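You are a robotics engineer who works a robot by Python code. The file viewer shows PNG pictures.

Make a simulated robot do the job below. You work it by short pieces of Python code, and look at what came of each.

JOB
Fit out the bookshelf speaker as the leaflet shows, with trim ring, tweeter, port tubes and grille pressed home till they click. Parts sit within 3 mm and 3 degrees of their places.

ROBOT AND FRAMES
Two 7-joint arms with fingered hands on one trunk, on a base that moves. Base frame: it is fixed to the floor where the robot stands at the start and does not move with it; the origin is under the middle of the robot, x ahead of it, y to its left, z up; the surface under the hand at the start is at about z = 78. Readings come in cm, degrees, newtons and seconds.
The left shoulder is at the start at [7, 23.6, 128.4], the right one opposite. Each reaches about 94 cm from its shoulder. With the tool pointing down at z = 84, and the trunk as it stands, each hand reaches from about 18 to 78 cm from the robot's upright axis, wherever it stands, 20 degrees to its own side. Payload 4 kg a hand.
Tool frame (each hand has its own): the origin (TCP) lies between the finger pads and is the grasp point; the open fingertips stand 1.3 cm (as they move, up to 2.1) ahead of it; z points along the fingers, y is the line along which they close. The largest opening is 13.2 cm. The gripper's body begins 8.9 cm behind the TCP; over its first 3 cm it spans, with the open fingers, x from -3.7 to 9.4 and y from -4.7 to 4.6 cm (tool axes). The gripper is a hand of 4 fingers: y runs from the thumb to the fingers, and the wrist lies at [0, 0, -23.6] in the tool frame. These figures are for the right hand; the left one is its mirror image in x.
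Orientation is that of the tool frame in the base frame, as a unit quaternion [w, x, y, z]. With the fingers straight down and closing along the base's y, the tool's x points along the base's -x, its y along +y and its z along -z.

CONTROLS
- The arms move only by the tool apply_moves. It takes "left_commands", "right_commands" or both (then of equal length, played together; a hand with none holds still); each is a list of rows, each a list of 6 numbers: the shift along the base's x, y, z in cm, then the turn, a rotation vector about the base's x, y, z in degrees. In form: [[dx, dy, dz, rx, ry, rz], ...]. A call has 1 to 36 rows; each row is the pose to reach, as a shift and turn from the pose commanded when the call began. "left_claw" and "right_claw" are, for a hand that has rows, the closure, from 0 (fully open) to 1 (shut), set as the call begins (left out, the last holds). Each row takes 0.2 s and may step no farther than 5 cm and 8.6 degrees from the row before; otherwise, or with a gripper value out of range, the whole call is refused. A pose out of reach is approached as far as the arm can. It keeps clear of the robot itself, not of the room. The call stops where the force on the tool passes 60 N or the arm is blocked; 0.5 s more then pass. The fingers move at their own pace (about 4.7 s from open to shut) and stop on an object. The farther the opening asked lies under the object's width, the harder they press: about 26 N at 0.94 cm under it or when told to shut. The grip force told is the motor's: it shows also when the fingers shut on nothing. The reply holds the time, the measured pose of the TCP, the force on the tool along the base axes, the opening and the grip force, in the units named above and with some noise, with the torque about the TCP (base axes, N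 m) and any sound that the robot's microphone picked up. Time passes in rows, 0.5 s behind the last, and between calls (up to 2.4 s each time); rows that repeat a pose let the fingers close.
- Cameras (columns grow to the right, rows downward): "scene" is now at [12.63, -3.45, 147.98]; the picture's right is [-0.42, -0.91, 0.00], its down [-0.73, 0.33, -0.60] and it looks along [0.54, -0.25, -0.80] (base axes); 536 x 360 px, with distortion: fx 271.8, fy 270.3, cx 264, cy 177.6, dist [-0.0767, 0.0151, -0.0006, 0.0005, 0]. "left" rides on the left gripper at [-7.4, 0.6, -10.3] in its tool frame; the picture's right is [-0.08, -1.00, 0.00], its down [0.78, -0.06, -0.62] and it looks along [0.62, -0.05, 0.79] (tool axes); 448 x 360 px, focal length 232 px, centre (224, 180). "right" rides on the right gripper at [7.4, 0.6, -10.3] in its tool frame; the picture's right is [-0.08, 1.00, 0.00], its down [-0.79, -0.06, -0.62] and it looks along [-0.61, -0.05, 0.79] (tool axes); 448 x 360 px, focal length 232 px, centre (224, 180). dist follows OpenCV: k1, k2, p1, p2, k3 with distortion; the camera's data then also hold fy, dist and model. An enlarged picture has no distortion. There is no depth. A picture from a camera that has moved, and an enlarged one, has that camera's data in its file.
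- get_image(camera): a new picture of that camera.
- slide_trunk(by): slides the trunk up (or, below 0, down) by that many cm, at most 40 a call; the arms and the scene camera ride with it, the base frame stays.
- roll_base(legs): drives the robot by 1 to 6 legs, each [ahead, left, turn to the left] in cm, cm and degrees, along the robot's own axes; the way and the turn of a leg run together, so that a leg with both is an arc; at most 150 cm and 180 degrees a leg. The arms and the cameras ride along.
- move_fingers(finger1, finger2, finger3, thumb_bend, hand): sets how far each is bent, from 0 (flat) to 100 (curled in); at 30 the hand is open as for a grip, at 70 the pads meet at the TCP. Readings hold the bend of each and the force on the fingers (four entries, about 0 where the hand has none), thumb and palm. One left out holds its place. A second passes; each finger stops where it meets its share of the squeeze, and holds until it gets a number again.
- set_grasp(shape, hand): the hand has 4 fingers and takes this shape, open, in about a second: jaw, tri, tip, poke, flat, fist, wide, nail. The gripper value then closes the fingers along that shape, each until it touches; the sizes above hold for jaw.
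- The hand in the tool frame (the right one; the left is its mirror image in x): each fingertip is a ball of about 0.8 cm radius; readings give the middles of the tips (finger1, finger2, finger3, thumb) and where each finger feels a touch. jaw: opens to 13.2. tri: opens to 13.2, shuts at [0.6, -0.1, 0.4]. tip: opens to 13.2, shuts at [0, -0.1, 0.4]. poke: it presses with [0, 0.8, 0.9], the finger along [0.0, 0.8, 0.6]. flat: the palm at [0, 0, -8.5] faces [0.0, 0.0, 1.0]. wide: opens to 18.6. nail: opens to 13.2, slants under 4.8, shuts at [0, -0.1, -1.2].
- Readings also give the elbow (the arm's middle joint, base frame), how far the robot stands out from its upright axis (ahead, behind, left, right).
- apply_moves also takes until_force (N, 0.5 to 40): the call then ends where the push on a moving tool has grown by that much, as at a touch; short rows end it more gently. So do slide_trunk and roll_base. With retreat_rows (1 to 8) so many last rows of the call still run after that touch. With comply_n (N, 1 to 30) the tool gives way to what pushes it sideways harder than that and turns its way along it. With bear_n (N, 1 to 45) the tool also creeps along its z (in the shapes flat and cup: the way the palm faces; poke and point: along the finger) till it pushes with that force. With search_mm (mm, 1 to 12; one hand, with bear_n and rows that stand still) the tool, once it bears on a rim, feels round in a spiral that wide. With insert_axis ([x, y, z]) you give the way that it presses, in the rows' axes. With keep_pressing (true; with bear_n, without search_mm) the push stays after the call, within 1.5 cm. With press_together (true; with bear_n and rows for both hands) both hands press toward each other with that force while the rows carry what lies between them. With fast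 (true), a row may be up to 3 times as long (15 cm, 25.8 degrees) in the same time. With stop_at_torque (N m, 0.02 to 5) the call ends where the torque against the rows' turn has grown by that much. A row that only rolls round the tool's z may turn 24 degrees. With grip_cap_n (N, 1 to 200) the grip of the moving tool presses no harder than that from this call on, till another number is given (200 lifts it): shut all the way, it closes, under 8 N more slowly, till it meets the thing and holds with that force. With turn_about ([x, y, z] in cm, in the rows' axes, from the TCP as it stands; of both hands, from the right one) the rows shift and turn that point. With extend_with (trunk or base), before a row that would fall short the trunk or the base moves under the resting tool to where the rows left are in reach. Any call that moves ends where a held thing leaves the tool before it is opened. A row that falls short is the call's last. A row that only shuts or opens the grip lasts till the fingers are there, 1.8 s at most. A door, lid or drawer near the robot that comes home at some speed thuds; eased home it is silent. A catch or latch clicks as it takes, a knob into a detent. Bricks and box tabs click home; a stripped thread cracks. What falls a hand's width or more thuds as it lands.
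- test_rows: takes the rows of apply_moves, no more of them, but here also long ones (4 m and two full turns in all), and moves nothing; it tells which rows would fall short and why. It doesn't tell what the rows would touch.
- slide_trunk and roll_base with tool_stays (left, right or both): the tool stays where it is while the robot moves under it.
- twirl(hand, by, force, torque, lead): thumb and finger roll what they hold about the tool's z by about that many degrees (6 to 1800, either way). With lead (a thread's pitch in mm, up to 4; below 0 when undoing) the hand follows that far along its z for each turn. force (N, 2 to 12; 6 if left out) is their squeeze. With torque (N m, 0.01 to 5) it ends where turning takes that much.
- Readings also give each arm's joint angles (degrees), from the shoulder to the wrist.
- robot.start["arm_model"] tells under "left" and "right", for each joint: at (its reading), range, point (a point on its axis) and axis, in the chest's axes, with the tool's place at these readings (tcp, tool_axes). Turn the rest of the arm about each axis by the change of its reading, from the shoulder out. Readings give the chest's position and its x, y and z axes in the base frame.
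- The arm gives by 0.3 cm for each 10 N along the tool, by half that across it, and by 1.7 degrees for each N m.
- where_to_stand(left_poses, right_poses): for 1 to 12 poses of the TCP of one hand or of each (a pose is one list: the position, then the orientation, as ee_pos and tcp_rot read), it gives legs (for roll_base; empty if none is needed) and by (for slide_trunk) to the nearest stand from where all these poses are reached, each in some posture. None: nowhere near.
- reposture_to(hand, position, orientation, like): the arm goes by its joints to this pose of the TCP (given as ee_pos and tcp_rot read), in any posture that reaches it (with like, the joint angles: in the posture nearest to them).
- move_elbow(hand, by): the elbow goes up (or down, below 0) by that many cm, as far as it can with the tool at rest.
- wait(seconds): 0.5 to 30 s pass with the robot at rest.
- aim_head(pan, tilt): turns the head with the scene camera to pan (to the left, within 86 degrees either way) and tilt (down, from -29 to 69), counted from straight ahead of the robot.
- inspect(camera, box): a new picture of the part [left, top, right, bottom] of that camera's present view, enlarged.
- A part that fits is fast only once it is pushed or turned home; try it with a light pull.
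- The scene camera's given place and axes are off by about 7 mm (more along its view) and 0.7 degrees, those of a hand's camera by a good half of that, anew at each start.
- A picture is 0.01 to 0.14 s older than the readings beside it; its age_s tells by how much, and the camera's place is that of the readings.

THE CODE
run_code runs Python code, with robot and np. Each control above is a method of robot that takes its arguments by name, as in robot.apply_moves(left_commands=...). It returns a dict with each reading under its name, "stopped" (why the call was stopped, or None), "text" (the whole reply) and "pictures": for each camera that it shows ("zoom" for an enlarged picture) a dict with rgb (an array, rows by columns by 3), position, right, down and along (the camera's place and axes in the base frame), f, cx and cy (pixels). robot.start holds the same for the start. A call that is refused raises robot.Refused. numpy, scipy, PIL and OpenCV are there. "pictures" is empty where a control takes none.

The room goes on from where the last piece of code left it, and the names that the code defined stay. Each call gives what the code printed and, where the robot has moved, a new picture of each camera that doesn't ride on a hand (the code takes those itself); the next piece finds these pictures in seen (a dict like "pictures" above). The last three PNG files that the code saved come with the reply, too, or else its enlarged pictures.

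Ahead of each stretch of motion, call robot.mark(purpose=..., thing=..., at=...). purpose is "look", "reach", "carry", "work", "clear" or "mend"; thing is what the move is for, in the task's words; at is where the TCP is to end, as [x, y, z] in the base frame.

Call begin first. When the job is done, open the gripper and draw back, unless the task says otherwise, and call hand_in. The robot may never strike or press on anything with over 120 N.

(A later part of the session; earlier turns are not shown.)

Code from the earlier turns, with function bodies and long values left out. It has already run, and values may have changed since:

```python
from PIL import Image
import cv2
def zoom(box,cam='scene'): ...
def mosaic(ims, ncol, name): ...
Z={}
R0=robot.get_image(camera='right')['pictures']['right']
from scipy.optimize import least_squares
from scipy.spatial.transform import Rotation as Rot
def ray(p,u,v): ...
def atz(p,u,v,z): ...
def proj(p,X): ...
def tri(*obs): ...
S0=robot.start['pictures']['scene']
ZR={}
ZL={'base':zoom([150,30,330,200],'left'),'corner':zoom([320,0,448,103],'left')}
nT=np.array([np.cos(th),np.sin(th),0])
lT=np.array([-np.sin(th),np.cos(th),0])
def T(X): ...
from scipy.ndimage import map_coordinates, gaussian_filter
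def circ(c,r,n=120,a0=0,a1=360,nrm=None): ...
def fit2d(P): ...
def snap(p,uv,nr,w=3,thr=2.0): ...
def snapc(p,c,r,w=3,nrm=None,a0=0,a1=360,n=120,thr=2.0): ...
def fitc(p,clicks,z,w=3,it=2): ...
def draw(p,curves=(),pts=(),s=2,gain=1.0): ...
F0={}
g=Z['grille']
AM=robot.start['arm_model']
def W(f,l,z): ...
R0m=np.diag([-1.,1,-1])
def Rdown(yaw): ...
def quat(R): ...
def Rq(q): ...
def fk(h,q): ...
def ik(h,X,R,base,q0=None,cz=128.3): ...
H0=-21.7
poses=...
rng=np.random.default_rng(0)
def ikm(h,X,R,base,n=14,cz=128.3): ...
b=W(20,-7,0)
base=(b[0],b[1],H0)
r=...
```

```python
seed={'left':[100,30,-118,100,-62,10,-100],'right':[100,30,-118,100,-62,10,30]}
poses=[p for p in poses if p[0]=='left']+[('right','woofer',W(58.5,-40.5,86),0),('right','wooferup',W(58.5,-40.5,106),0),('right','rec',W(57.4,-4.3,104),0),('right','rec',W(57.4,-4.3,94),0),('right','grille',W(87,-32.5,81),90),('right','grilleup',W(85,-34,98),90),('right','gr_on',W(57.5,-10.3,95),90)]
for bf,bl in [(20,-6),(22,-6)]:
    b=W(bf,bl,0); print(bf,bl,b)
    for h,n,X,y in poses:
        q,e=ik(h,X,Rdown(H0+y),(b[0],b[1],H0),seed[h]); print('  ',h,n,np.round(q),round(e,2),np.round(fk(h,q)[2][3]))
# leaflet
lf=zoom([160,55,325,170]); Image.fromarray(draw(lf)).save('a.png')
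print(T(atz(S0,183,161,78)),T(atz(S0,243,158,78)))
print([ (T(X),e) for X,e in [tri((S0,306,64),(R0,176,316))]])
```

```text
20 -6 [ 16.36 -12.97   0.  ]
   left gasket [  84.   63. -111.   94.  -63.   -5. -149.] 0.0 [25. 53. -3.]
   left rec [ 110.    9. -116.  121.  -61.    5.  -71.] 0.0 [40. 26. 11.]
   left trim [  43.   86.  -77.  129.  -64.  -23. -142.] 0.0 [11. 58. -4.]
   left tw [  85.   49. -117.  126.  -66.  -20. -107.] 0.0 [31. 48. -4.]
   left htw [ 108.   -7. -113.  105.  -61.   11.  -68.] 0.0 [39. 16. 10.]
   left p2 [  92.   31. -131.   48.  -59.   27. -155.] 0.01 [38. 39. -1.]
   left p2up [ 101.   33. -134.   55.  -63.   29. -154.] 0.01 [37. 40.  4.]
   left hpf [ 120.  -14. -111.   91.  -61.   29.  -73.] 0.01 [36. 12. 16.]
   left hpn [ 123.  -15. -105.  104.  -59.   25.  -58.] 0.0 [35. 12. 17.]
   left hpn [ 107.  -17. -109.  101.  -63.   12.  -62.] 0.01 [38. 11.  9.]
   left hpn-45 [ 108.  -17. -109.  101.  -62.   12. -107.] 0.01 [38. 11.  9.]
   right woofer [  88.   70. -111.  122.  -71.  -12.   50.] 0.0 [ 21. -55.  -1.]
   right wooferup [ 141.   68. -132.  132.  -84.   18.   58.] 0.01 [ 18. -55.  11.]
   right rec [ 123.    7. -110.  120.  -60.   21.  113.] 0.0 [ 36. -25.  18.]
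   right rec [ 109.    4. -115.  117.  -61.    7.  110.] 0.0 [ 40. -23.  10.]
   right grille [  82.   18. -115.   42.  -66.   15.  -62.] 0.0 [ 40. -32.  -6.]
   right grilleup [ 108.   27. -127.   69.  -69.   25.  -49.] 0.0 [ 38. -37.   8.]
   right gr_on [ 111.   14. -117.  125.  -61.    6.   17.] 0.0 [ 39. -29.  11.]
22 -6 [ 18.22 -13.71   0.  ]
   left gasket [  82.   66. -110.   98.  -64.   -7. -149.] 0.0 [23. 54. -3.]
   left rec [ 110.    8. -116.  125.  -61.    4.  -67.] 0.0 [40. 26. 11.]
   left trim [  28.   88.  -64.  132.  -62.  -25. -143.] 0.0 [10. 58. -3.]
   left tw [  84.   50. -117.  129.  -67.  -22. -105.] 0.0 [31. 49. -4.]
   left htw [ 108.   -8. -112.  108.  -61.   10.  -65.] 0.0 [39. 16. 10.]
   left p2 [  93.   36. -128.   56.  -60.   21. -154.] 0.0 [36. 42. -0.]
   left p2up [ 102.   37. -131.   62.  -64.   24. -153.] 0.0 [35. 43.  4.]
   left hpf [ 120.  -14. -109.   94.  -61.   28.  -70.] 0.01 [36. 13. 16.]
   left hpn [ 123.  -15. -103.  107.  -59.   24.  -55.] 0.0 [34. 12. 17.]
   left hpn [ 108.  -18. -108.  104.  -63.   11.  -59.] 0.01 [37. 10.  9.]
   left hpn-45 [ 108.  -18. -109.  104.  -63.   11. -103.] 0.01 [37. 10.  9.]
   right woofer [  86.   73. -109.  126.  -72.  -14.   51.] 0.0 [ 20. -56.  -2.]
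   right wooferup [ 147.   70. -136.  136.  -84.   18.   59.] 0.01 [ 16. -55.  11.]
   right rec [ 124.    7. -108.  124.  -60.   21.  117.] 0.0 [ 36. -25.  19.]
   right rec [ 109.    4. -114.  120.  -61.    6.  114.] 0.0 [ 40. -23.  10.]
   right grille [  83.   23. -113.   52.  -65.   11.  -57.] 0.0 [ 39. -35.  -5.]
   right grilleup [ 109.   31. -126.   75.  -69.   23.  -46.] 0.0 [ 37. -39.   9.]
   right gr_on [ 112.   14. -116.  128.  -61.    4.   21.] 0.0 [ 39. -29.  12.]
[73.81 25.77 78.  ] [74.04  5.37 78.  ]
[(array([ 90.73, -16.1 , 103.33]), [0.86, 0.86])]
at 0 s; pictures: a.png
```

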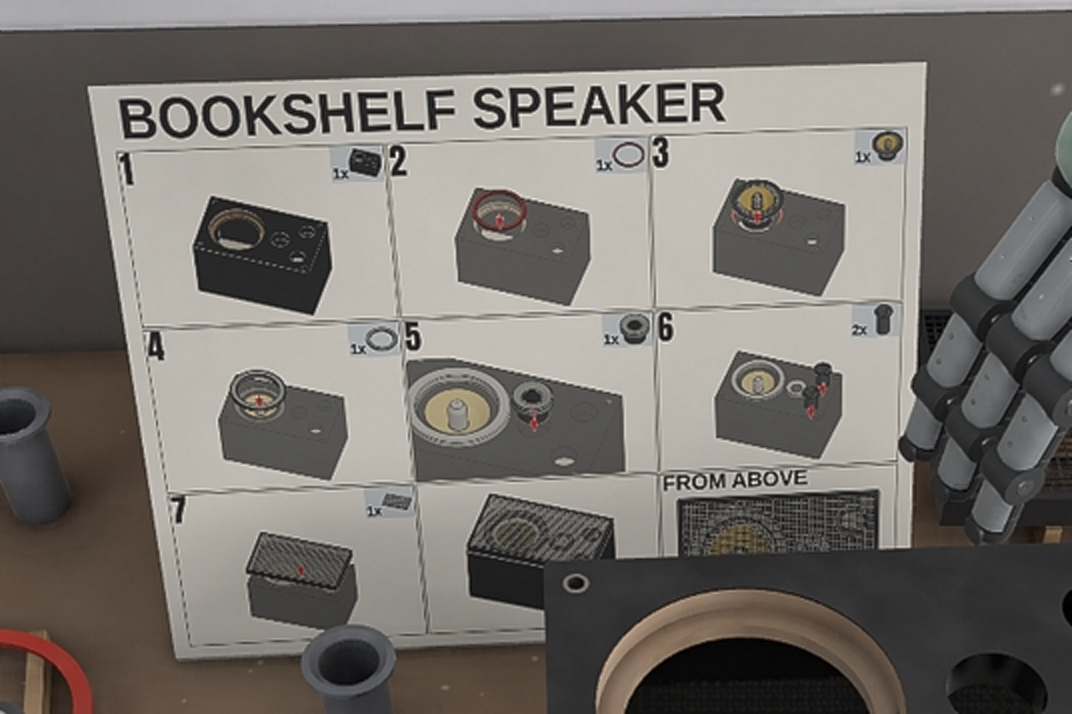

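```python
def show(r,hs=('left','right')):
    print('t',r.get('time'),'stopped:',r['stopped'])
    for h in hs:
        R=Rq(r[h+'_tcp_rot']); e=Rot.from_matrix(R@Rdown(H0).T).as_rotvec(degrees=True)
        print(' ',h,'T',T(np.array(r[h+'_ee_pos'])),'rot',T(e),'F',T(np.array(r[h+'_ft_force'])),'M',T(np.array(r[h+'_wrist_torque'])),'w',r[h+'_gripper_width'],'g',r[h+'_grip_force'],r[h+'_shape'],r[h+'_bend'],r[h+'_finger forces'])
        print('    tips',r[h+'_fingertips'],'q',r[h+'_joint angles'])
    known=set(robot.start.keys())
    for k in r:
        if k not in known: print('  ',k,r[k])
robot.mark(purpose='reach',thing='gasket (stand square to the bookshelf speaker)',at=list(W(60.5,2,112.9)))
r=robot.roll_base(legs=[[19.1,-8.7,-21.7]]); print(r['text'])
robot.mark(purpose='look',thing='bookshelf speaker and its parts',at=list(r['left_ee_pos']))
r=robot.aim_head(pan=0,tilt=62); show(r); last=r
L1=robot.get_image(camera='left')['pictures']['left']; R1=robot.get_image(camera='right')['pictures']['right']
mosaic([L1['rgb'],R1['rgb']],2,'c.png')
```

```text
time: 2.4
left_ee_pos: [57.13, -21.04, 112.95]
left_tcp_rot: [-0.001, 0.191, 0.982, 0.001]
left_ft_force: [-0.2, 0.0, -0.1]
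left_wrist_torque: [-0.02, -0.02, -0.01]
left_gripper_width: 13.17
left_grip_force: 0.0
left_shape: jaw
left_bend: [30.0, 30.0, 30.0, 30.0]
left_finger forces: [0.0, 0.1, 0.0, 0.0, 0.0, 0.0]
left_fingertips: [[-2.28, 7.47, 0.57], [0.01, 7.36, 0.53], [2.27, 7.38, 0.5], [0.02, -7.68, 0.39]]
left_joint angles: [126.6, 24.6, -100.6, 121.6, -76.5, 30.7, -82.4]
left_elbow: [61.4, 8.22, 147.45]
right_ee_pos: [45.46, -65.48, 109.64]
right_tcp_rot: [0.0, 0.192, 0.981, 0.002]
right_ft_force: [-0.5, 0.4, 0.6]
right_wrist_torque: [-0.02, 0.02, 0.0]
right_gripper_width: 13.2
right_grip_force: 0.0
right_shape: jaw
right_bend: [30.0, 30.0, 30.0, 30.0]
right_finger forces: [0.0, 0.1, 0.1, 0.0, 0.0, 0.0]
right_fingertips: [[2.26, 7.27, 0.5], [-0.03, 7.36, 0.51], [-2.29, 7.43, 0.46], [-0.05, -7.5, 0.38]]
right_joint angles: [-24.2, 132.4, 20.8, 113.5, -63.9, 30.4, 47.6]
right_elbow: [16.71, -64.28, 149.35]
trunk travel left (down, up): [-76.3, 17.7]
robot x, y, heading: [17.46, -11.93, -22.2]
stands out: [52.1, 28.8, 41.6, 57.1]
chest position: [17.27, -12.35, 128.47]
chest axes: [[0.9265, -0.3764, -0.0036], [0.3764, 0.9265, 0.0014], [0.0028, -0.0026, 1.0]]
head pan, tilt: [-24.7, 53.0]
t 3.6 stopped: None
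  left T [ 60.83   1.6  112.97] rot [ 0.09  0.13 -0.31] F [0.3  0.33 1.  ] M [ 0.01 -0.03 -0.02] w 13.17 g 0.1 jaw [30.0, 30.0, 30.0, 30.0] [0.1, 0.1, 0.0, 0.1, 0.1, 0.1]
    tips [[-2.28, 7.47, 0.57], [0.01, 7.36, 0.53], [2.27, 7.38, 0.5], [0.02, -7.68, 0.39]] q [126.6, 24.6, -100.6, 121.5, -76.5, 30.7, -82.4]
  right T [ 66.43 -44.   109.66] rot [ 0.23  0.04 -0.45] F [ 0.24  0.2  -0.8 ] M [-0.    0.01 -0.02] w 13.2 g 0.0 jaw [30.0, 30.0, 30.0, 30.0] [0.0, 0.1, 0.0, 0.1, 0.1, 0.1]
    tips [[2.26, 7.27, 0.5], [-0.03, 7.36, 0.51], [-2.29, 7.43, 0.46], [-0.05, -7.5, 0.38]] q [-24.3, 132.4, 20.8, 113.4, -63.9, 30.4, 47.5]
at 4 s; pictures: scene, c.png
```

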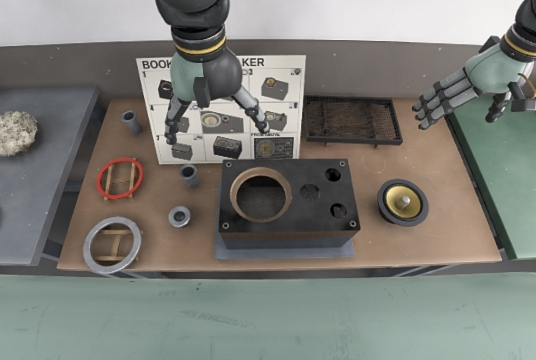

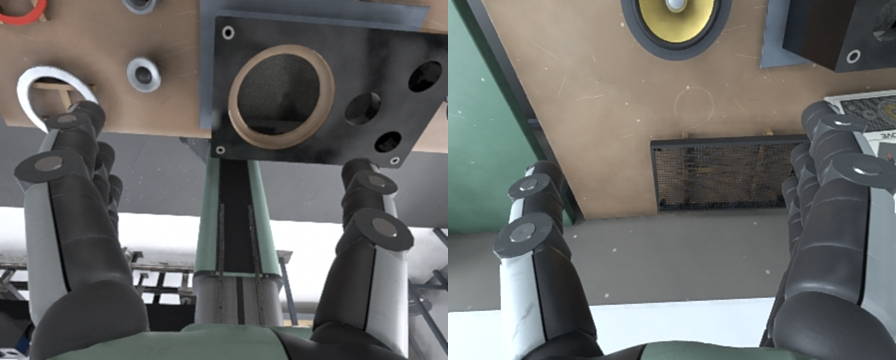

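```python
cur={'scene':seen['scene'],'left':L1,'right':R1}
def shot(cam):
    cur[cam]=robot.get_image(camera=cam)['pictures'][cam]; cur[cam]['cam']=cam; return cur[cam]
def zoomat(cam,X,rad,pts=None):
    p=cur[cam]; H,Wd=p['rgb'].shape[:2]
    uv=proj(p,circ(X,rad,24) if pts is None else pts); lo=uv.min(0); hi=uv.max(0); c=(lo+hi)/2
    w=max(hi[0]-lo[0],(hi[1]-lo[1])*Wd/H,Wd/8); w=min(w,Wd); h=w*H/Wd
    l=np.clip(c[0]-w/2,0,Wd-w); t=np.clip(c[1]-h/2,0,H-h)
    z=zoom([l,t,l+w,t+h],cam); z['cam']=cam; return z
zt=92.5
Z1={k:zoomat('scene',W(*X),rad) for k,(X,rad) in dict(gasket=((67.8,35.7,80),8.5),trim=((48.6,32.7,80.5),9),tweeter=((55.9,16.6,81),5),port1=((66.4,14.6,83),6),port2=((85.6,35,83),8),woofer=((58.5,-40.5,83),9),cabL=((57.4,-3,zt),10),cabR=((57.4,-19,zt),10),grille=((87,-32,81),17)).items()}
mosaic([Z1[k]['rgb'] for k in Z1],3,'a.png')
ZL1={k:zoomat('left',W(*X),rad) for k,(X,rad) in dict(rec=((57.4,-3,zt),10.5),holes=((56,-19,zt),8),tweeter=((55.9,16.6,81),5),trim=((48.6,32.7,80.5),9)).items()}
ZR1={k:zoomat('right',W(*X),rad) for k,(X,rad) in dict(woofer=((58.5,-40.5,84),7.5),corner=((63.5,-22,zt),4),grille=((87,-32,81),18),grilleR=((80,-42,80),8)).items()}
mosaic([z['rgb'] for z in list(ZL1.values())+list(ZR1.values())],4,'b.png')
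for D in (Z1,ZL1,ZR1,ZR):
    for z in list(D.values())[:4]: print(z['position'],np.round(z['along']*100,2),np.round(z['right']*100,2),z['f'])
```

```text
[ 28.22 -16.82 146.84] [ 43.46 -17.62 -88.32] [-37.75 -92.6   -0.1 ] 1741.8
[ 28.22 -16.82 146.84] [ 43.46 -17.62 -88.32] [-37.75 -92.6   -0.1 ] 1262.8
[ 28.22 -16.82 146.84] [ 43.46 -17.62 -88.32] [-37.75 -92.6   -0.1 ] 2090.6
[ 28.22 -16.82 146.84] [ 43.46 -17.62 -88.32] [-37.75 -92.6   -0.1 ] 2115.4
[ 63.95 -23.33 123.26] [-58.86  18.75 -78.64] [-30.22 -95.33  -0.11] 511.7
[ 63.95 -23.33 123.26] [-58.86  18.75 -78.64] [-30.22 -95.33  -0.11] 752.1
[ 63.95 -23.33 123.26] [-58.86  18.75 -78.64] [-30.22 -95.33  -0.11] 1366.9
[ 63.95 -23.33 123.26] [-58.86  18.75 -78.64] [-30.22 -95.33  -0.11] 903.3
[ 38.82 -62.03 119.97] [ 55.   -27.26 -78.94] [44.68 89.46  0.24] 509.0
[ 38.82 -62.03 119.97] [ 55.   -27.26 -78.94] [44.68 89.46  0.24] 880.4
[ 38.82 -62.03 119.97] [ 55.   -27.26 -78.94] [44.68 89.46  0.24] 543.9
[ 38.82 -62.03 119.97] [ 55.   -27.26 -78.94] [44.68 89.46  0.24] 1093.5
[ 39.16 -38.14 119.92] [ 61.34  -4.85 -78.83] [ 7.96 99.68  0.05] 337.3
[ 39.16 -38.14 119.92] [ 61.34  -4.85 -78.83] [ 7.96 99.68  0.05] 927.5
[ 39.16 -38.14 119.92] [ 61.34  -4.85 -78.83] [ 7.96 99.68  0.05] 546.8
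[ 39.16 -38.14 119.92] [ 61.34  -4.85 -78.83] [ 7.96 99.68  0.05] 556.5
at 4 s; pictures: a.png, b.png
```

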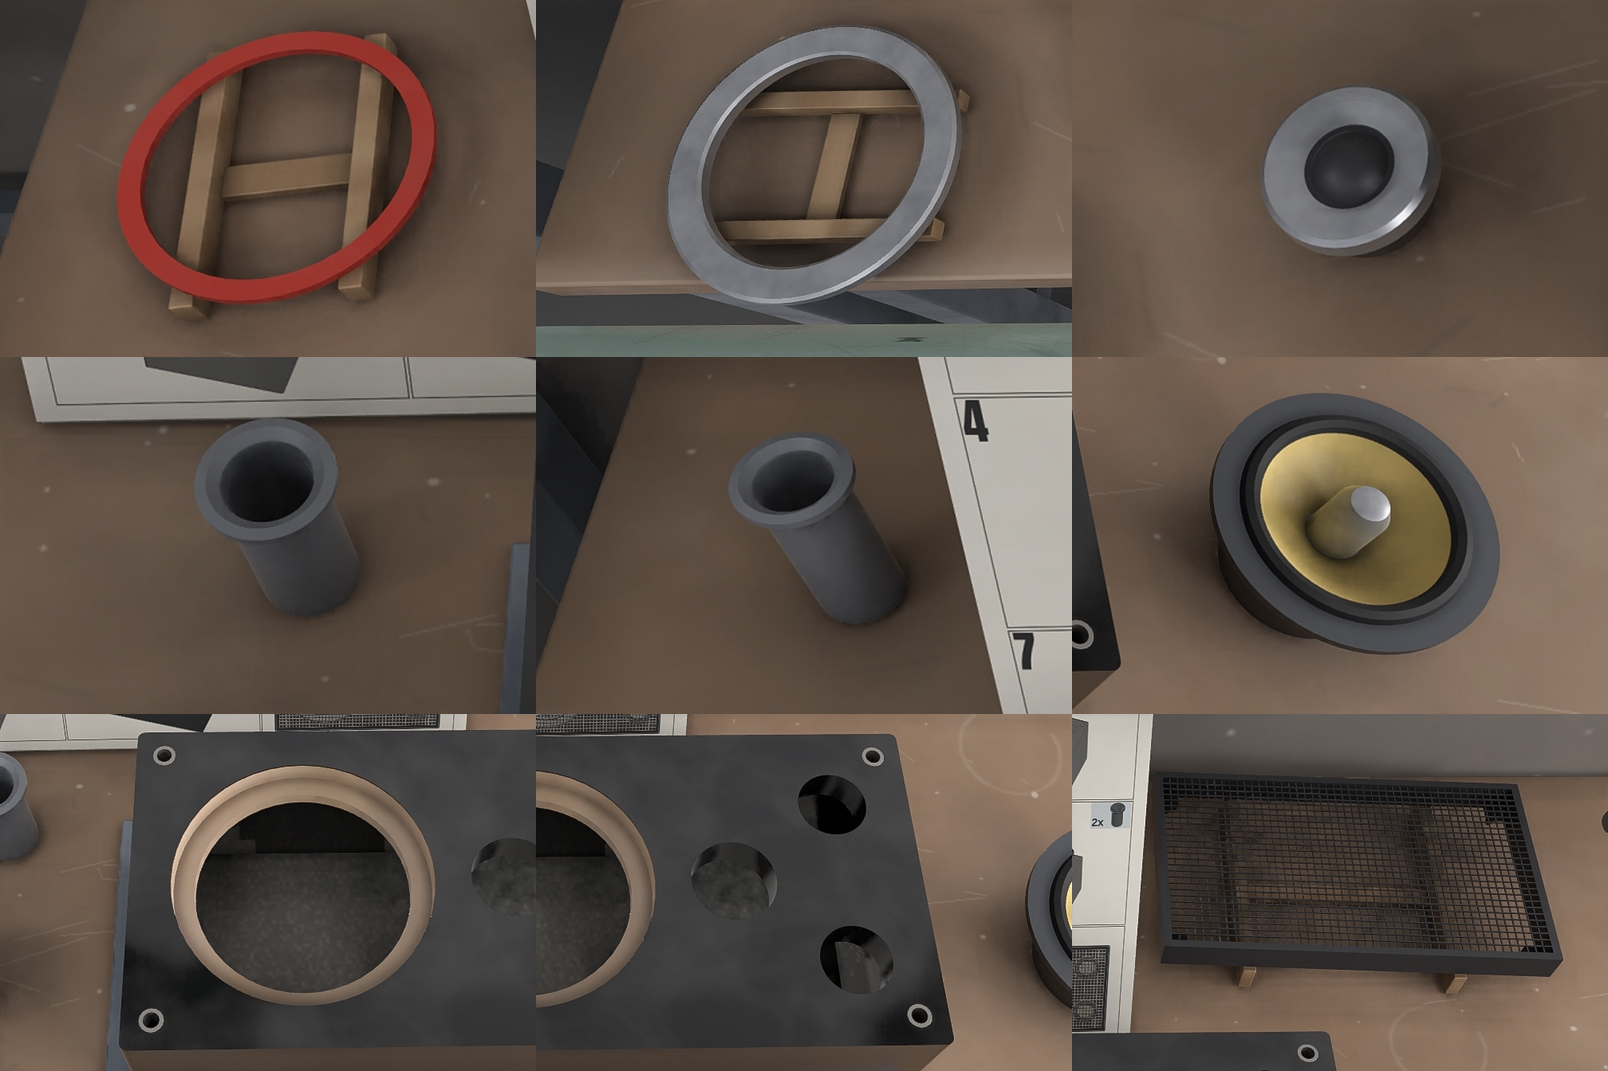

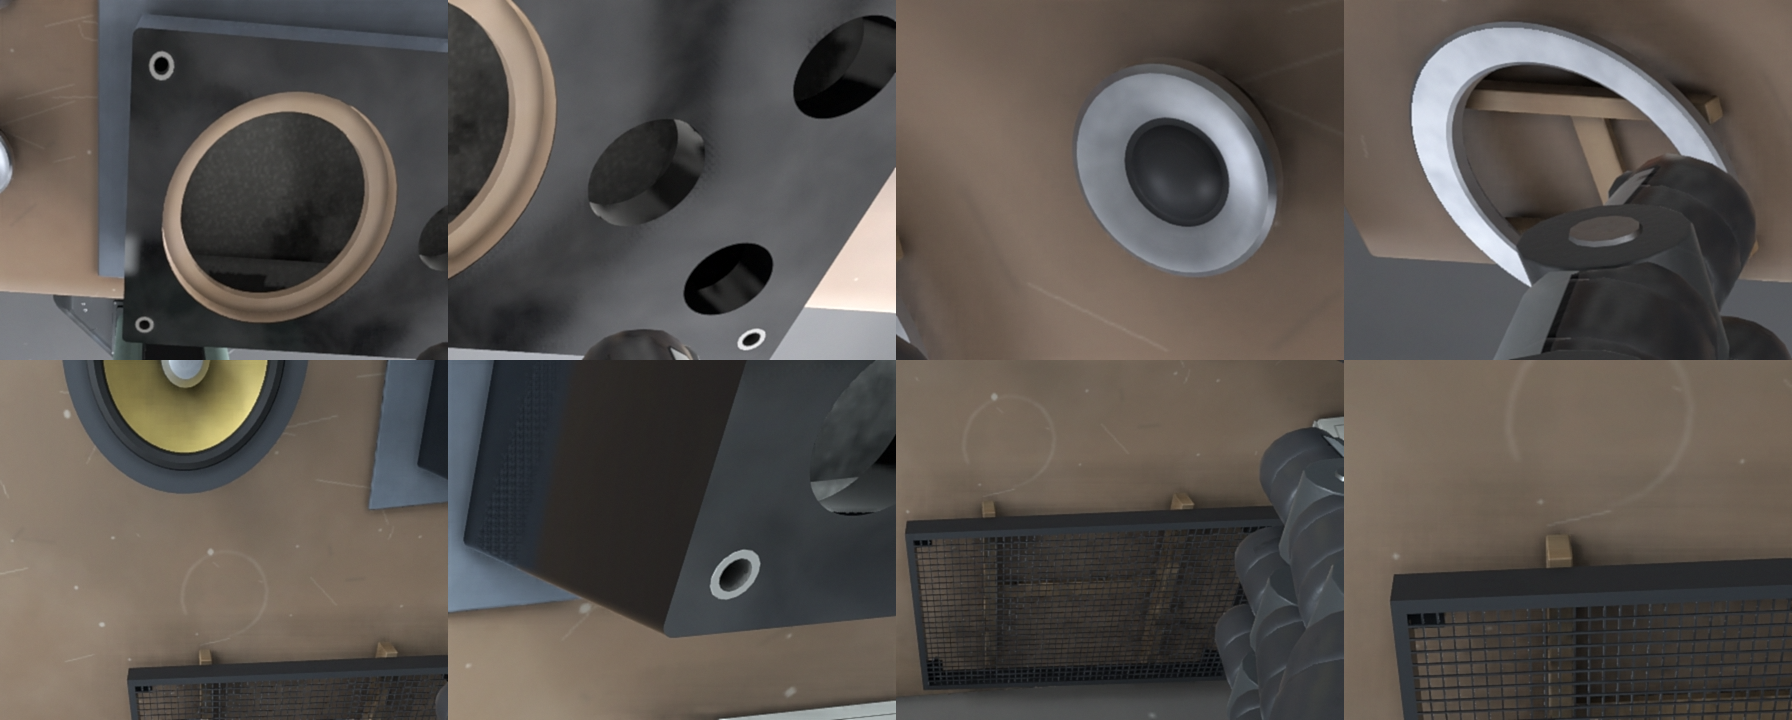

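```python
for D,cn,vw in ((Z,'scene','s0'),(ZR,'right','r0'),(ZL,'left','l0'),(Z1,'scene','s1'),(ZL1,'left','l1'),(ZR1,'right','r1')):
    for z in D.values(): z['cam']=cn; z['view']=vw
OBS=[]
def addo(name,p,clicks,z,w=3):
    f=fitc(p,clicks,z,w); f['name']=name; OBS.append(f); return f
def addc(name,p,u,v,z,r,w=3):
    c=atz(p,u,v,z); return addo(name,p,proj(p,circ(c,r,8)),z,w)
addc('sFL',Z['cabL'],113.5,57,zt,.62,2);addc('sNL',Z['cabL'],123.5,294.5,zt,.62,2);addc('sFR',Z['cabR'],304.5,50.5,zt,.62,2);addc('sNR',Z['cabR'],380,279,zt,.62,2)
addc('sFL',Z1['cabL'],164,41.5,zt,.62,2);addc('sNL',Z1['cabL'],151,306.5,zt,.62,2);addc('sFR',Z1['cabR'],337,42.5,zt,.62,2);addc('sNR',Z1['cabR'],383.5,302,zt,.62,2)
addc('sFL',ZL1['rec'],161.5,65.5,zt,.62,2);addc('sNL',ZL1['rec'],144.5,324.5,zt,.62,2);addc('sNR',ZL1['holes'],303.5,339,zt,.62,2)
addc('sFR',ZR1['corner'],287,214,zt,.62,3);addc('sFR',ZR['holes'],63.5,314.5,zt,.62,2);addc('sNL',ZR['cab'],418,108.5,zt,.62,2)
for k in ('rec','htw','hpf','hpn','tw_o'):
    F0[k]['name']=k; OBS.append(F0[k])
addo('rec',Z1['cabL'],[(303,51),(171,172),(435,172),(303,291)],zt)
addo('rec',ZL1['rec'],[(295,92),(163,222),(396,190),(262,322),(200,135),(350,283)],zt)
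addo('rec',ZR['cab'],[(300,82),(191,185),(362,130),(250,240),(225,112)],zt)
addo('htw',Z1['cabR'],[(196,128),(155,166),(241,168),(200,205)],zt)
addo('hpf',Z1['cabR'],[(294,61),(262,88),(330,93),(298,120)],zt)
addo('hpn',Z1['cabR'],[(318,211),(284,243),(357,249),(323,280)],zt)
addo('htw',ZL1['holes'],[(220,119),(140,188),(258,152),(180,226)],zt)
addo('hpn',ZL1['holes'],[(298,243),(236,293),(325,265),(262,315)],zt)
addo('hpf',ZL1['holes'],[(420,16),(346,85),(380,118),(440,88),(370,40)],zt)
addo('htw',ZR['holes'],[(265,171),(217,220),(314,218),(265,268)],zt)
addo('hpf',ZR['holes'],[(124,240),(88,273),(163,277),(128,310)],zt)
addo('hpn',ZR['holes'],[(165,15),(121,62),(213,75),(170,124)],zt)
addo('tw_o',Z1['tweeter'],[(290,87),(193,172),(361,152),(270,240)],82)
addo('tw_o',ZL1['tweeter'],[(260,73),(181,150),(371,195),(295,271)],82)
addo('tw_i',Z['tweeter'],[(275,117),(214,168),(326,158),(265,210)],82)
addo('tw_i',Z1['tweeter'],[(282,125),(232,172),(322,161),(272,209)],82)
addo('tw_i',ZL1['tweeter'],[(272,118),(229,162),(333,182),(290,226)],82)
addo('plug',Z['woofer'],[(266,122),(246,135),(291,140),(271,153)],87,2)
addo('plug',Z1['woofer'],[(296,129),(278,144),(318,150),(301,164)],87,2)
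addo('plug',ZR['woofer'],[(100,38),(83,60),(151,92),(133,111),(130,53),(102,93)],87,3)
for o in OBS: print(o['name'],o['p']['view'],T(o['c']),round(2*o['r'],2),o['n'])
CAL={c:np.zeros(6) for c in ('scene','left','right')}; VOFF={}
def cal(p,off=None):
    if p.get('cal'): return p
    if off is None: off=CAL[p['cam']]+VOFF.get(p.get('view'),0)
    A=np.array([p['right'],p['down'],p['along']]).T; U,_,Vt=np.linalg.svd(A); A=U@Vt
    q=dict(p); q['position']=np.array(p['position'])+A@off[:3]; B=A@Rot.from_rotvec(np.radians(off[3:])).as_matrix()
    q['right'],q['down'],q['along']=B.T; q['cx']=p['cx']-.5; q['cy']=p['cy']-.5; q['cal']=True
    return q
def rays(p,E):
    if 'dist' in p: return np.array([ray(p,u,v)[1] for u,v in E])
    return np.outer((E[:,0]-p['cx'])/p['f'],p['right'])+np.outer((E[:,1]-p['cy'])/p['f'],p['down'])+p['along']
def cres(p,E,c,r,nrm=np.array([0,0,1.])):
    D=rays(p,E); P=p['position']+D*(((c-p['position'])@nrm)/(D@nrm))[:,None]
    return np.linalg.norm(P-c,axis=1)-r
EXTRA=[]
def BA():
    names=sorted({o['name'] for o in OBS}); views=sorted({o['p']['view'] for o in OBS}); cams=list(CAL)
    x0=np.r_[np.concatenate([CAL[c] for c in cams]),np.zeros(6*len(views)),np.concatenate([np.mean([np.r_[o['c'],o['r']] for o in OBS if o['name']==n],0) for n in names])]
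    sig={'scene':np.array([.45,.45,.7,.45,.45,.45]),'left':np.array([.25,.25,.4,.25,.25,.25])}; sig['right']=sig['left']
    def un(x):
        return {c:x[6*i:6*i+6] for i,c in enumerate(cams)},{v:x[18+6*i:24+6*i] for i,v in enumerate(views)},{n:x[18+6*len(views)+4*i:][:4] for i,n in enumerate(names)}
    def f(x,rep=False):
        C,V,Fe=un(x); out=[]
        for o in OBS:
            E=o['E'][::3]; e=cres(cal(o['p'],C[o['p']['cam']]+V[o['p']['view']]),E,Fe[o['name']][:3],Fe[o['name']][3])
            if rep and np.sqrt((e**2).mean())>0.03: print('  res',o['name'],o['p']['view'],round(float(np.sqrt((e**2).mean())),3))
            out.append(e/0.015*np.sqrt(4/len(E)))
        out+=[C[c]/sig[c] for c in cams]+[V[v]/np.array([.04,.04,.04,.06,.06,.06]) for v in views]
        out.append(np.array([Fe[n][2]-Fe['rec'][2] for n in ('htw','hpf','hpn')]+[Fe[n][2]-Fe['sFL'][2] for n in ('sNL','sFR','sNR')])/0.01)
        for g in EXTRA: out.append(np.atleast_1d(g(C,V,Fe)))
        return np.concatenate(out)
    r=least_squares(f,x0,loss='soft_l1',f_scale=2); f(r.x,True); C,V,Fe=un(r.x)
    sd=un(np.sqrt(np.diag(np.linalg.inv(r.jac.T@r.jac))))
    CAL.update(C); VOFF.update(V)
    for c in cams: print(c,C[c],sd[0][c])
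    for v in views: print(v,V[v])
    for n in names: print(n,T(Fe[n][:3]),'D',round(2*Fe[n][3],2),sd[2][n][:3])
    return Fe
FE=BA()
```

```text
sFL s0 [64.89  3.08 92.5 ] 1.18 87
sNL s0 [50.1  2.9 92.5] 1.19 120
sFR s0 [ 64.85 -23.42  92.5 ] 1.17 68
sNR s0 [ 50.17 -23.62  92.5 ] 1.17 120
sFL s1 [64.84  2.83 92.5 ] 1.19 120
sNL s1 [50.02  2.69 92.5 ] 1.2 120
sFR s1 [ 64.85 -23.74  92.5 ] 1.18 99
sNR s1 [ 50.15 -23.91  92.5 ] 1.18 120
sFL l1 [65.01  1.33 92.5 ] 1.26 120
sNL l1 [49.75  1.26 92.5 ] 1.26 115
sNR l1 [ 49.81 -26.38  92.5 ] 1.24 115
sFR r1 [ 65.39 -24.4   92.5 ] 1.26 120
sFR r0 [ 65.81 -25.1   92.5 ] 1.25 120
sNL r0 [50.16  2.5  92.5 ] 1.26 99
rec s0 [57.44 -4.35 92.5 ] 13.4 81
htw s0 [ 57.51 -15.21  92.5 ] 4.4 117
hpf s0 [ 61.92 -20.82  92.5 ] 3.6 120
hpn s0 [ 53.1  -20.93  92.5 ] 3.62 115
tw_o s0 [55.87 16.57 82.  ] 5.27 118
rec s1 [57.41 -4.64 92.5 ] 13.46 118
rec l1 [57.44 -6.32 92.5 ] 13.92 120
rec r0 [57.9 -5.2 92.5] 13.99 98
htw s1 [ 57.49 -15.5   92.5 ] 4.42 96
hpf s1 [ 61.92 -21.13  92.5 ] 3.62 120
hpn s1 [ 53.08 -21.23  92.5 ] 3.62 115
htw l1 [ 57.44 -17.62  92.5 ] 4.6 113
hpn l1 [ 52.87 -23.59  92.5 ] 3.74 120
hpf l1 [ 62.07 -23.56  92.5 ] 3.76 95
htw r0 [ 58.04 -16.43  92.5 ] 4.64 104
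hpf r0 [ 62.7  -22.34  92.5 ] 3.78 120
hpn r0 [ 53.47 -22.41  92.5 ] 3.82 111
tw_o s1 [56.08 16.29 82.  ] 5.28 118
tw_o l1 [56.82 14.8  82.  ] 5.31 118
tw_i s0 [55.61 16.49 82.  ] 2.9 120
tw_i s1 [55.94 16.16 82.  ] 2.9 120
tw_i l1 [56.93 14.68 82.  ] 2.9 120
plug s0 [ 57.44 -39.52  87.  ] 1.71 120
plug s1 [ 57.95 -39.99  87.  ] 1.71 120
plug r0 [ 58.9 -42.1  87. ] 1.76 120
scene [ 0.14 -0.25 -0.95  0.28  0.86 -0.08] [0.17 0.19 0.24 0.08 0.09 0.11]
left [-0.22 -0.03 -0.01 -0.18 -0.35 -0.17] [0.18 0.18 0.24 0.11 0.11 0.11]
right [-0.02 -0.3  -0.03 -0.14 -0.08  0.22] [0.14 0.2  0.19 0.12 0.1  0.1 ]
l1 [-0.01 -0.   -0.   -0.01 -0.02 -0.01]
r0 [-0.   -0.01 -0.   -0.   -0.    0.01]
r1 [ 0.  0.  0. -0. -0.  0.]
s0 [0.02 0.01 0.03 0.02 0.02 0.01]
s1 [-0.02 -0.01 -0.03 -0.01 -0.   -0.01]
hpf [ 62.11 -22.37  93.3 ] D 3.66 [0.18 0.15 0.21]
hpn [ 53.17 -22.41  93.3 ] D 3.66 [0.17 0.14 0.21]
htw [ 57.61 -16.64  93.3 ] D 4.47 [0.17 0.14 0.21]
plug [ 58.82 -42.6   86.13] D 1.79 [0.17 0.16 0.22]
rec [57.56 -5.7  93.29] D 13.55 [0.18 0.15 0.21]
sFL [64.98  1.75 93.34] D 1.2 [0.2  0.16 0.21]
sFR [ 65.07 -25.04  93.34] D 1.2 [0.18 0.15 0.21]
sNL [50.09  1.69 93.35] D 1.21 [0.18 0.16 0.21]
sNR [ 50.2  -25.09  93.33] D 1.19 [0.16 0.14 0.21]
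tw_i [56.6  15.41 81.42] D 2.96 [0.2  0.18 0.22]
tw_o [56.61 15.41 81.82] D 5.35 [0.2  0.18 0.22]
at 4 s; pictures: none, as the robot has not moved
```

```python
def arc(p,c,side):
    if side=='all': return 0,360
    if not isinstance(side,str): return side
    a=np.degrees(np.arctan2(*(np.array(p['position'])-c)[[1,0]]))+(180 if side=='far' else 0); return a-72,a+72
def fitrev(pics,c0,par,edges,fixed=(),ws=(5,3,2),tilt=False,nrm0=(0,0),verbose=True):
    # edges: list of (rname,zname,side[,picture indices])
    pics=[cal(p) for p in pics]; keys=[k for k in par if k not in fixed]; par=dict(par)
    x=np.r_[c0[:2],nrm0,[par[k] for k in keys]]; z0=par[edges[0][1]]
    def un(x):
        P=dict(par); P.update(zip(keys,x[4:])); n=np.array([x[2],x[3],1.]); n/=np.linalg.norm(n); return P,n
    def cen(x,P,n,zn): return np.array([x[0],x[1],P[edges[0][1]]])+n*(P[zn]-P[edges[0][1]])
    for w in ws:
        P,n=un(x); ob=[]
        for i,p in enumerate(pics):
            for e in edges:
                if len(e)>3 and i not in e[3]: continue
                c=cen(x,P,n,e[1]); a0,a1=arc(p,c,e[2]); E=snapc(p,c,P[e[0]],w,n,a0,a1,60)
                if len(E)>3: ob.append((p,E,e,i))
        xp=x.copy()
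        def f(x):
            P,n=un(x); return np.concatenate([cres(p,E,cen(x,P,n,e[1]),P[e[0]],n) for p,E,e,i in ob]+[(x[2:4]-nrm0)*(0.01 if tilt else 1e3),0.003*(x-xp)])
        r=least_squares(f,x,loss='cauchy',f_scale=0.01*w); x=r.x
    P,n=un(x); c=cen(x,P,n,edges[0][1])
    if verbose: print('T',T(c),'tilt',np.degrees(T(n)[:2]),{k:round(float(v),2) for k,v in P.items()},'inl',int((abs(r.fun)<.03).sum()),'/',len(r.fun))
    ims=[draw(p,[circ(cen(x,P,n,e[1]),P[e[0]],40,*arc(p,cen(x,P,n,e[1]),e[2]),n) for e in edges if len(e)<4 or i in e[3]],s=1.5,gain=1.3) for i,p in enumerate(pics)]
    return dict(c=c,n=n,P=P,ims=ims)
ZL1['gasket']=zoom([0,0,70,56],'left'); ZL1['gasket'].update(cam='left',view='l1')
ZL1['port1']=zoom([105,0,170,52],'left'); ZL1['port1'].update(cam='left',view='l1')
g=fitc(cal(Z1['gasket']),[(305,31),(435,130),(118,195),(200,68),(400,62)],80.5); print(T(g['c']),g['r'])
ringE=[('ro','zt','far'),('ri','zt','near'),('ro','zb','near'),('ri','zb','far')]
G=fitrev([Z1['gasket'],Z['gasket'],ZL1['gasket']],g['c'],dict(ro=6.6,ri=5.7,zt=80.5,zb=80.1),ringE,ws=(8,5,3,2))
RC=fitrev([Z1['cabL'],ZL1['rec'],ZR['cab'],Z['cabL']],FE['rec'],dict(ro=6.775,zt=93.3,ri=5.75,zl=92.2,zb=91.5),[('ro','zt','all'),('ri','zl','near'),('ri','zb','far'),('ri','zl','far')])
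mosaic(G['ims']+RC['ims'][:3],3,'a.png')
print('speck',[(T(X),e) for X,e in [tri((cal(Z1['cabR']),498,81),(cal(ZR1['woofer']),210.5,192),(cal(ZR1['grille']),98,37),(cal(Z['woofer']),92,44))]])
```

```text
[68.72 34.51 80.5 ] 6.641924913592062
T [68.98 34.79 80.03] tilt [-0. -0.] {'ro': 6.69, 'ri': 5.74, 'zt': 80.03, 'zb': 80.03} inl 431 / 451
T [57.57 -5.71 93.25] tilt [-0. -0.] {'ro': 6.78, 'zt': 93.25, 'ri': 5.67, 'zl': 91.96, 'zb': 91.14} inl 821 / 904
speck [(array([ 71.18, -41.43,  77.96]), [0.06, 0.04, 0.03, 0.02])]
at 4 s; pictures: none, as the robot has not moved
```

```python
ga=zoomat('scene',W(73,34.8,80),3); ga['view']='s1'; gb=zoomat('scene',W(65,31,80),3); gb['view']='s1'
c=G['c']
mosaic([draw(cal(p),[circ(c,6.69,60),circ(c,5.74,60),circ(c-[0,0,.4],6.69,60),circ(c-[0,0,.4],5.74,60)],s=1.6,gain=1.4) for p in (ga,gb)]+RC['ims'][:2],2,'a.png')
G2=fitrev([Z1['gasket'],Z['gasket'],ZL1['gasket']],G['c'],dict(ro=6.69,ri=5.74,zt=80.03),[('ro','zt','all'),('ri','zt','all')],ws=(3,2))
t=fitc(cal(Z1['trim']),[(310,28),(420,130),(137,200),(240,296),(190,90)],81.5); print(T(t['c']),t['r'])
TR=fitrev([Z1['trim'],Z['trim'],ZL1['trim']],t['c'],dict(ro=7.25,ri=5.65,zt=81.5),[('ro','zt','all'),('ri','zt','all')],ws=(8,5,3,2))
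ta=zoomat('scene',W(53,35,81),3); ta['view']='s1'; tb=zoomat('scene',W(47,27,81),3); tb['view']='s1'
mosaic([TR['ims'][0],TR['ims'][2],draw(ta,s=1.5,gain=1.5),draw(tb,s=1.5,gain=1.5)],2,'b.png')
```

```text
T [68.99 34.8  80.01] tilt [-0. -0.] {'ro': 6.69, 'ri': 5.74, 'zt': 80.01} inl 233 / 240
[49.31 31.43 81.5 ] 7.1126853916423425
T [49.46 31.97 80.79] tilt [ 0. -0.] {'ro': 7.31, 'ri': 5.62, 'zt': 80.79} inl 203 / 305
at 4 s; pictures: a.png, b.png
```

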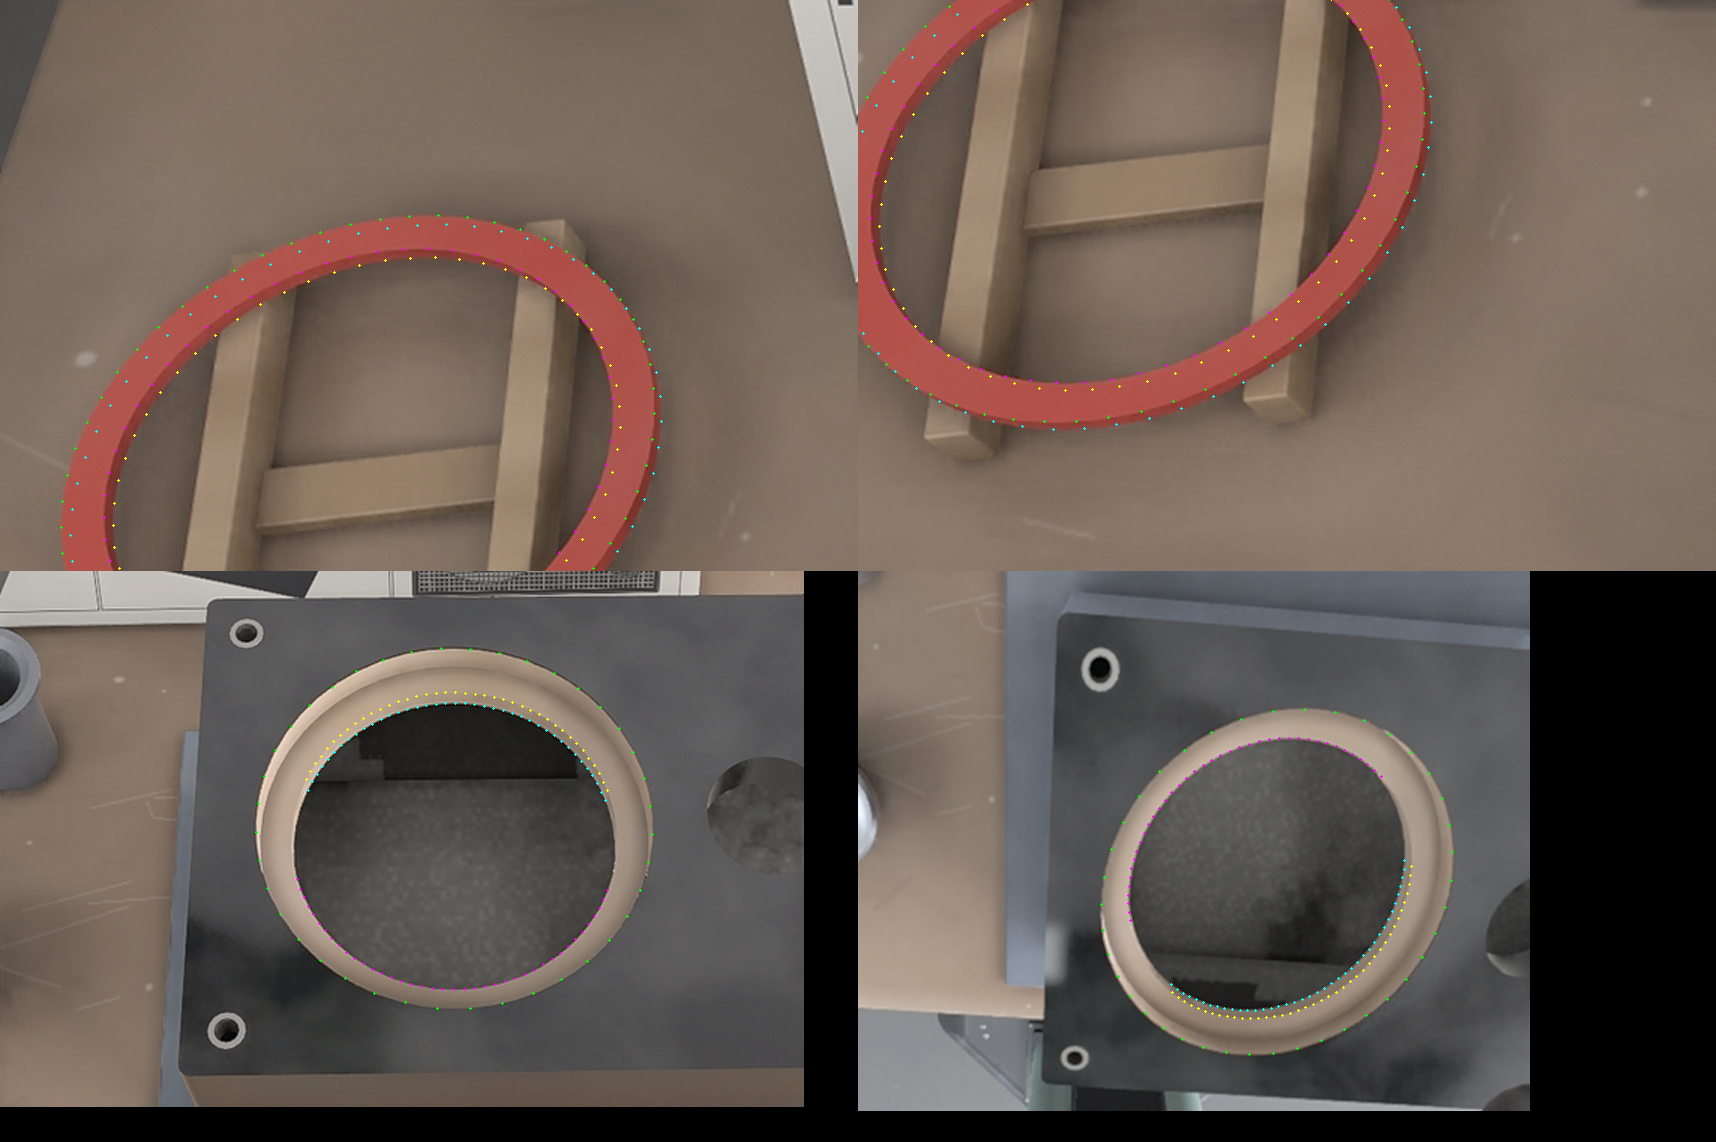

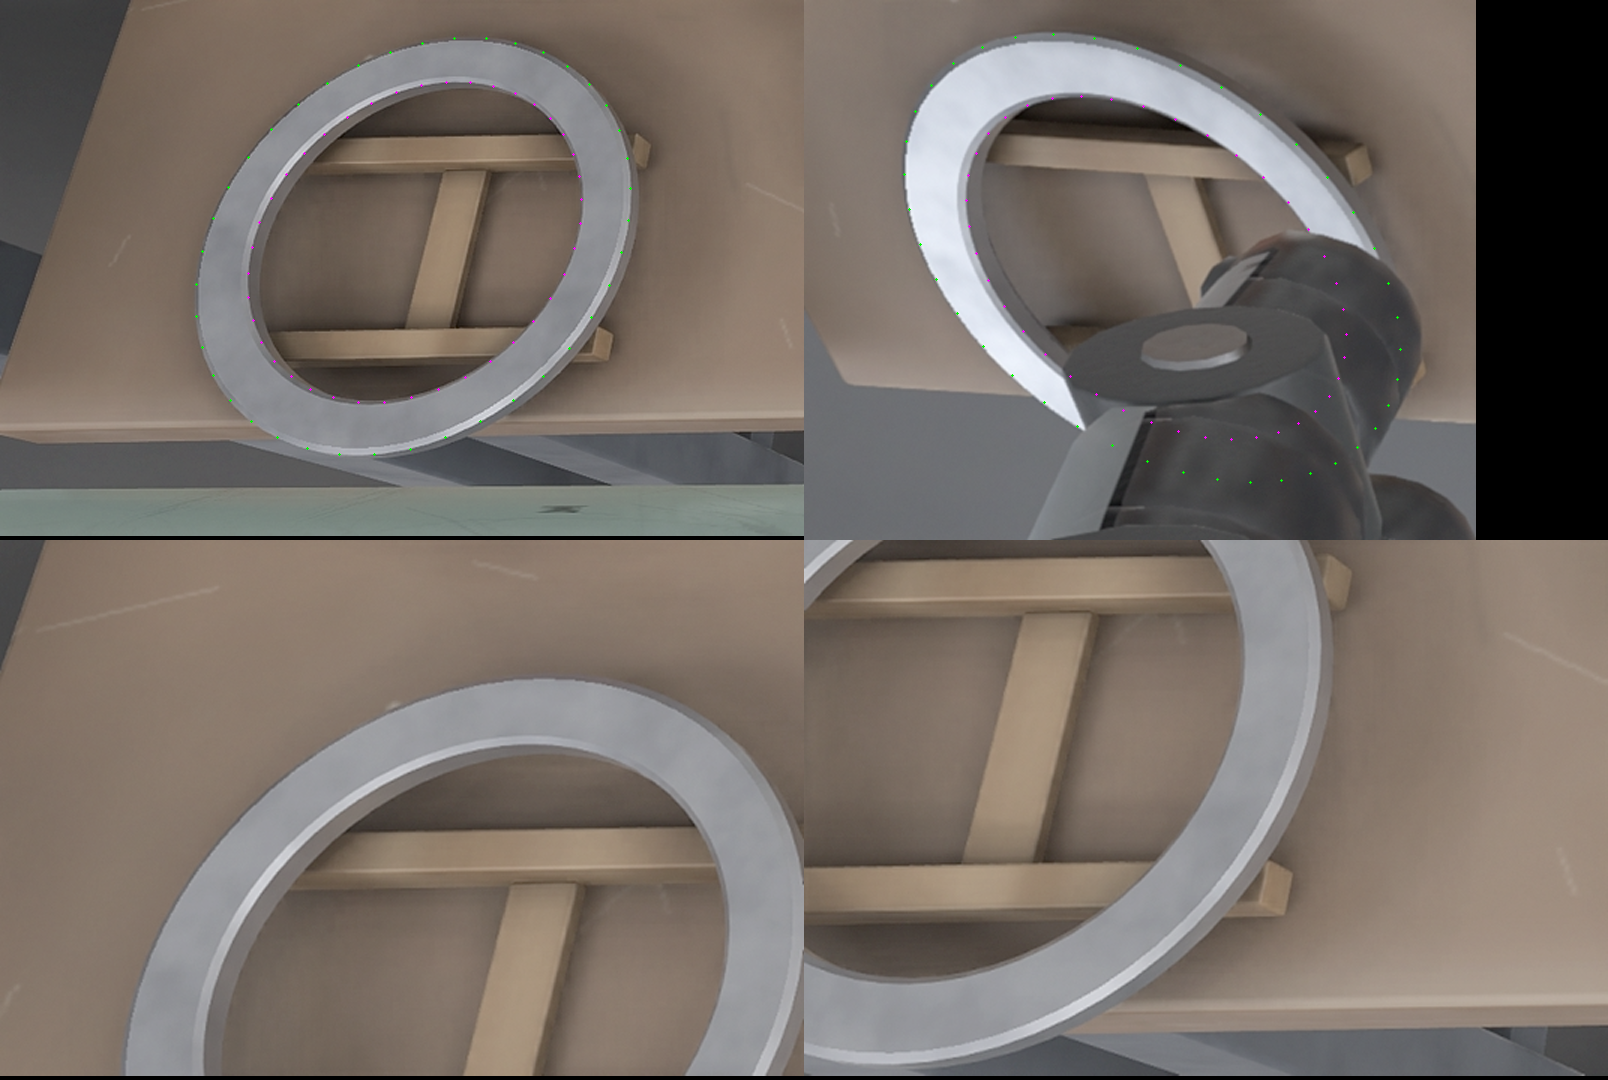

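```python
CMD={h:[np.array(last[h+'_ee_pos']),Rq(last[h+'_tcp_rot'])] for h in ('left','right')}
def pos(h): return np.array(last[h+'_ee_pos'])
def ori(h): return Rq(last[h+'_tcp_rot'])
def sync(h,rot=False):
    CMD[h][0]=pos(h)
    if rot: CMD[h][1]=ori(h)
def mkrows(h,pts,R=None,v=4.0,w=7.0,blend=6.0,n=None,rspan=(0,1),hold=0):
    p0,Rs=CMD[h]; P=[p0]+[np.array(p,float) for p in pts]; D=[P[0]]
    for i in range(1,len(P)-1):
        a,b,c=P[i-1],P[i],P[i+1]; la,lc=np.linalg.norm(a-b),np.linalg.norm(c-b)
        s=b+(a-b)/la*min(blend,la*(.8 if i==1 else .5)); e=b+(c-b)/lc*min(blend,lc*(.8 if i==len(P)-2 else .5))
        D+=[(1-t)**2*s+2*t*(1-t)*b+t*t*e for t in np.linspace(0,1,15)]
    D=np.array(D+[P[-1]]); S=np.r_[0,np.cumsum(np.linalg.norm(np.diff(D,axis=0),axis=1))]
    rv=np.zeros(3) if R is None else Rot.from_matrix(R@Rs.T).as_rotvec(degrees=True)
    m=max(S[-1]/v,np.linalg.norm(rv)/w/(rspan[1]-rspan[0]))
    if n is None: n=int(np.ceil(m+min(2.5,m)))
    n=max(n,1); ramp=min(3.5,n/2); k=np.arange(n)+.5
    sp=np.minimum(1,np.minimum(k,n-k)/ramp); sp=np.sin(sp*np.pi/2); u=np.cumsum(sp)/sp.sum()
    X=np.stack([np.interp(u*S[-1],S,D[:,j]) for j in range(3)],1); ur=np.clip((u-rspan[0])/(rspan[1]-rspan[0]),0,1)
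    rows=np.c_[X-p0,np.outer(ur,rv)]
    return np.round(np.r_[rows,np.repeat(rows[-1:],hold,0)],3).tolist()
def play(rowsd,claws={},**kw):
    global last
    a={h+'_commands':r for h,r in rowsd.items()}; a.update({h+'_claw':c for h,c in claws.items() if c is not None})
    r=robot.apply_moves(**a,**kw); last=r
    for h,rows in rowsd.items():
        CMD[h]=[CMD[h][0]+np.array(rows[-1][:3]),Rot.from_rotvec(rows[-1][3:],degrees=True).as_matrix()@CMD[h][1]]
        if r['stopped'] or 'bear_n' in kw or 'comply_n' in kw: sync(h,rot=bool(r['stopped']) and np.abs(np.array(rows)[:,3:]).max()>1)
    show(r,list(rowsd)); return r
def go(h,pts,R=None,claw=None,v=4.0,w=7.0,blend=6.0,n=None,rspan=(0,1),hold=0,**kw):
    return play({h:mkrows(h,pts,R,v,w,blend,n,rspan,hold)},{h:claw},**kw)
def test(h,pts,R=None,**kw):
    print(robot.test_rows(**{h+'_commands':mkrows(h,pts,R,**kw)})['text'])
def tipsW(h): return pos(h)+np.array(last[h+'_fingertips'])@ori(h).T
NV=[2]
def newview():
    NV[0]+=1
    for c in cur: shot(c)['view']=c[0]+str(NV[0])
def zv(cam,X,rad,pts=None):
    z=zoomat(cam,np.array(X),rad,pts); z['view']=cur[cam]['view']; return z
gc=G2['c']
test('left',[gc+[0,0,17]-3*lT,gc+[0,0,4]],Rdown(H0))
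robot.mark(purpose='reach',thing='gasket',at=list(gc+[0,0,0.3]))
last=robot.set_grasp(shape='wide',hand='left'); show(last,['left'])
go('left',[gc+[0,0,17]-3*lT,gc+[0,0,4]],Rdown(H0),claw=0.19,blend=10)
newview()
a=zv('scene',gc+[0,0,4],13); mosaic([draw(cal(cur['left']),[circ(gc,6.69,90)]+[t[None] for t in tipsW('left')]),draw(cal(a),[circ(t,.8,12) for t in tipsW('left')])],2,'a.png')
```

```text
every row is in reach
left fingertips at the last pose, as now bent (base frame): [[81.7, 12.9, 83.5], [79.5, 13.8, 83.5], [77.4, 14.7, 83.5], [74.0, -0.1, 83.6]]
t 4.5 stopped: None
  left T [ 60.83   1.6  112.97] rot [ 0.09  0.13 -0.31] F [ 0.17 -0.69 -0.1 ] M [ 0.   -0.01 -0.03] w 18.37 g 0.1 wide [3.0, 3.0, 3.0, 0.0] [0.1, 0.1, 0.1, 0.0, 0.1, 0.1]
    tips [[-2.29, 10.08, -1.22], [0.02, 10.06, -1.21], [2.33, 10.1, -1.24], [0.02, -10.24, -1.44]] q [126.6, 24.6, -100.6, 121.5, -76.5, 30.7, -82.4]
t 8.4 stopped: None
  left T [69.05 34.98 83.99] rot [ 0.    0.   -0.09] F [-0.04 -0.45  0.1 ] M [-0.01 -0.01 -0.01] w 15.27 g 0.0 wide [22.0, 22.0, 22.0, 14.0] [0.0, 0.0, 0.1, 0.0, 0.1, 0.0]
    tips [[-2.37, 8.24, 0.0], [-0.06, 8.29, -0.01], [2.26, 8.26, 0.04], [-0.05, -8.43, -0.18]] q [96.7, 60.1, -124.4, 97.5, -61.0, -0.4, -143.3]
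   left joints allow a turn about the tool's z of [30.0, -320.0]
at 8 s; pictures: scene
```

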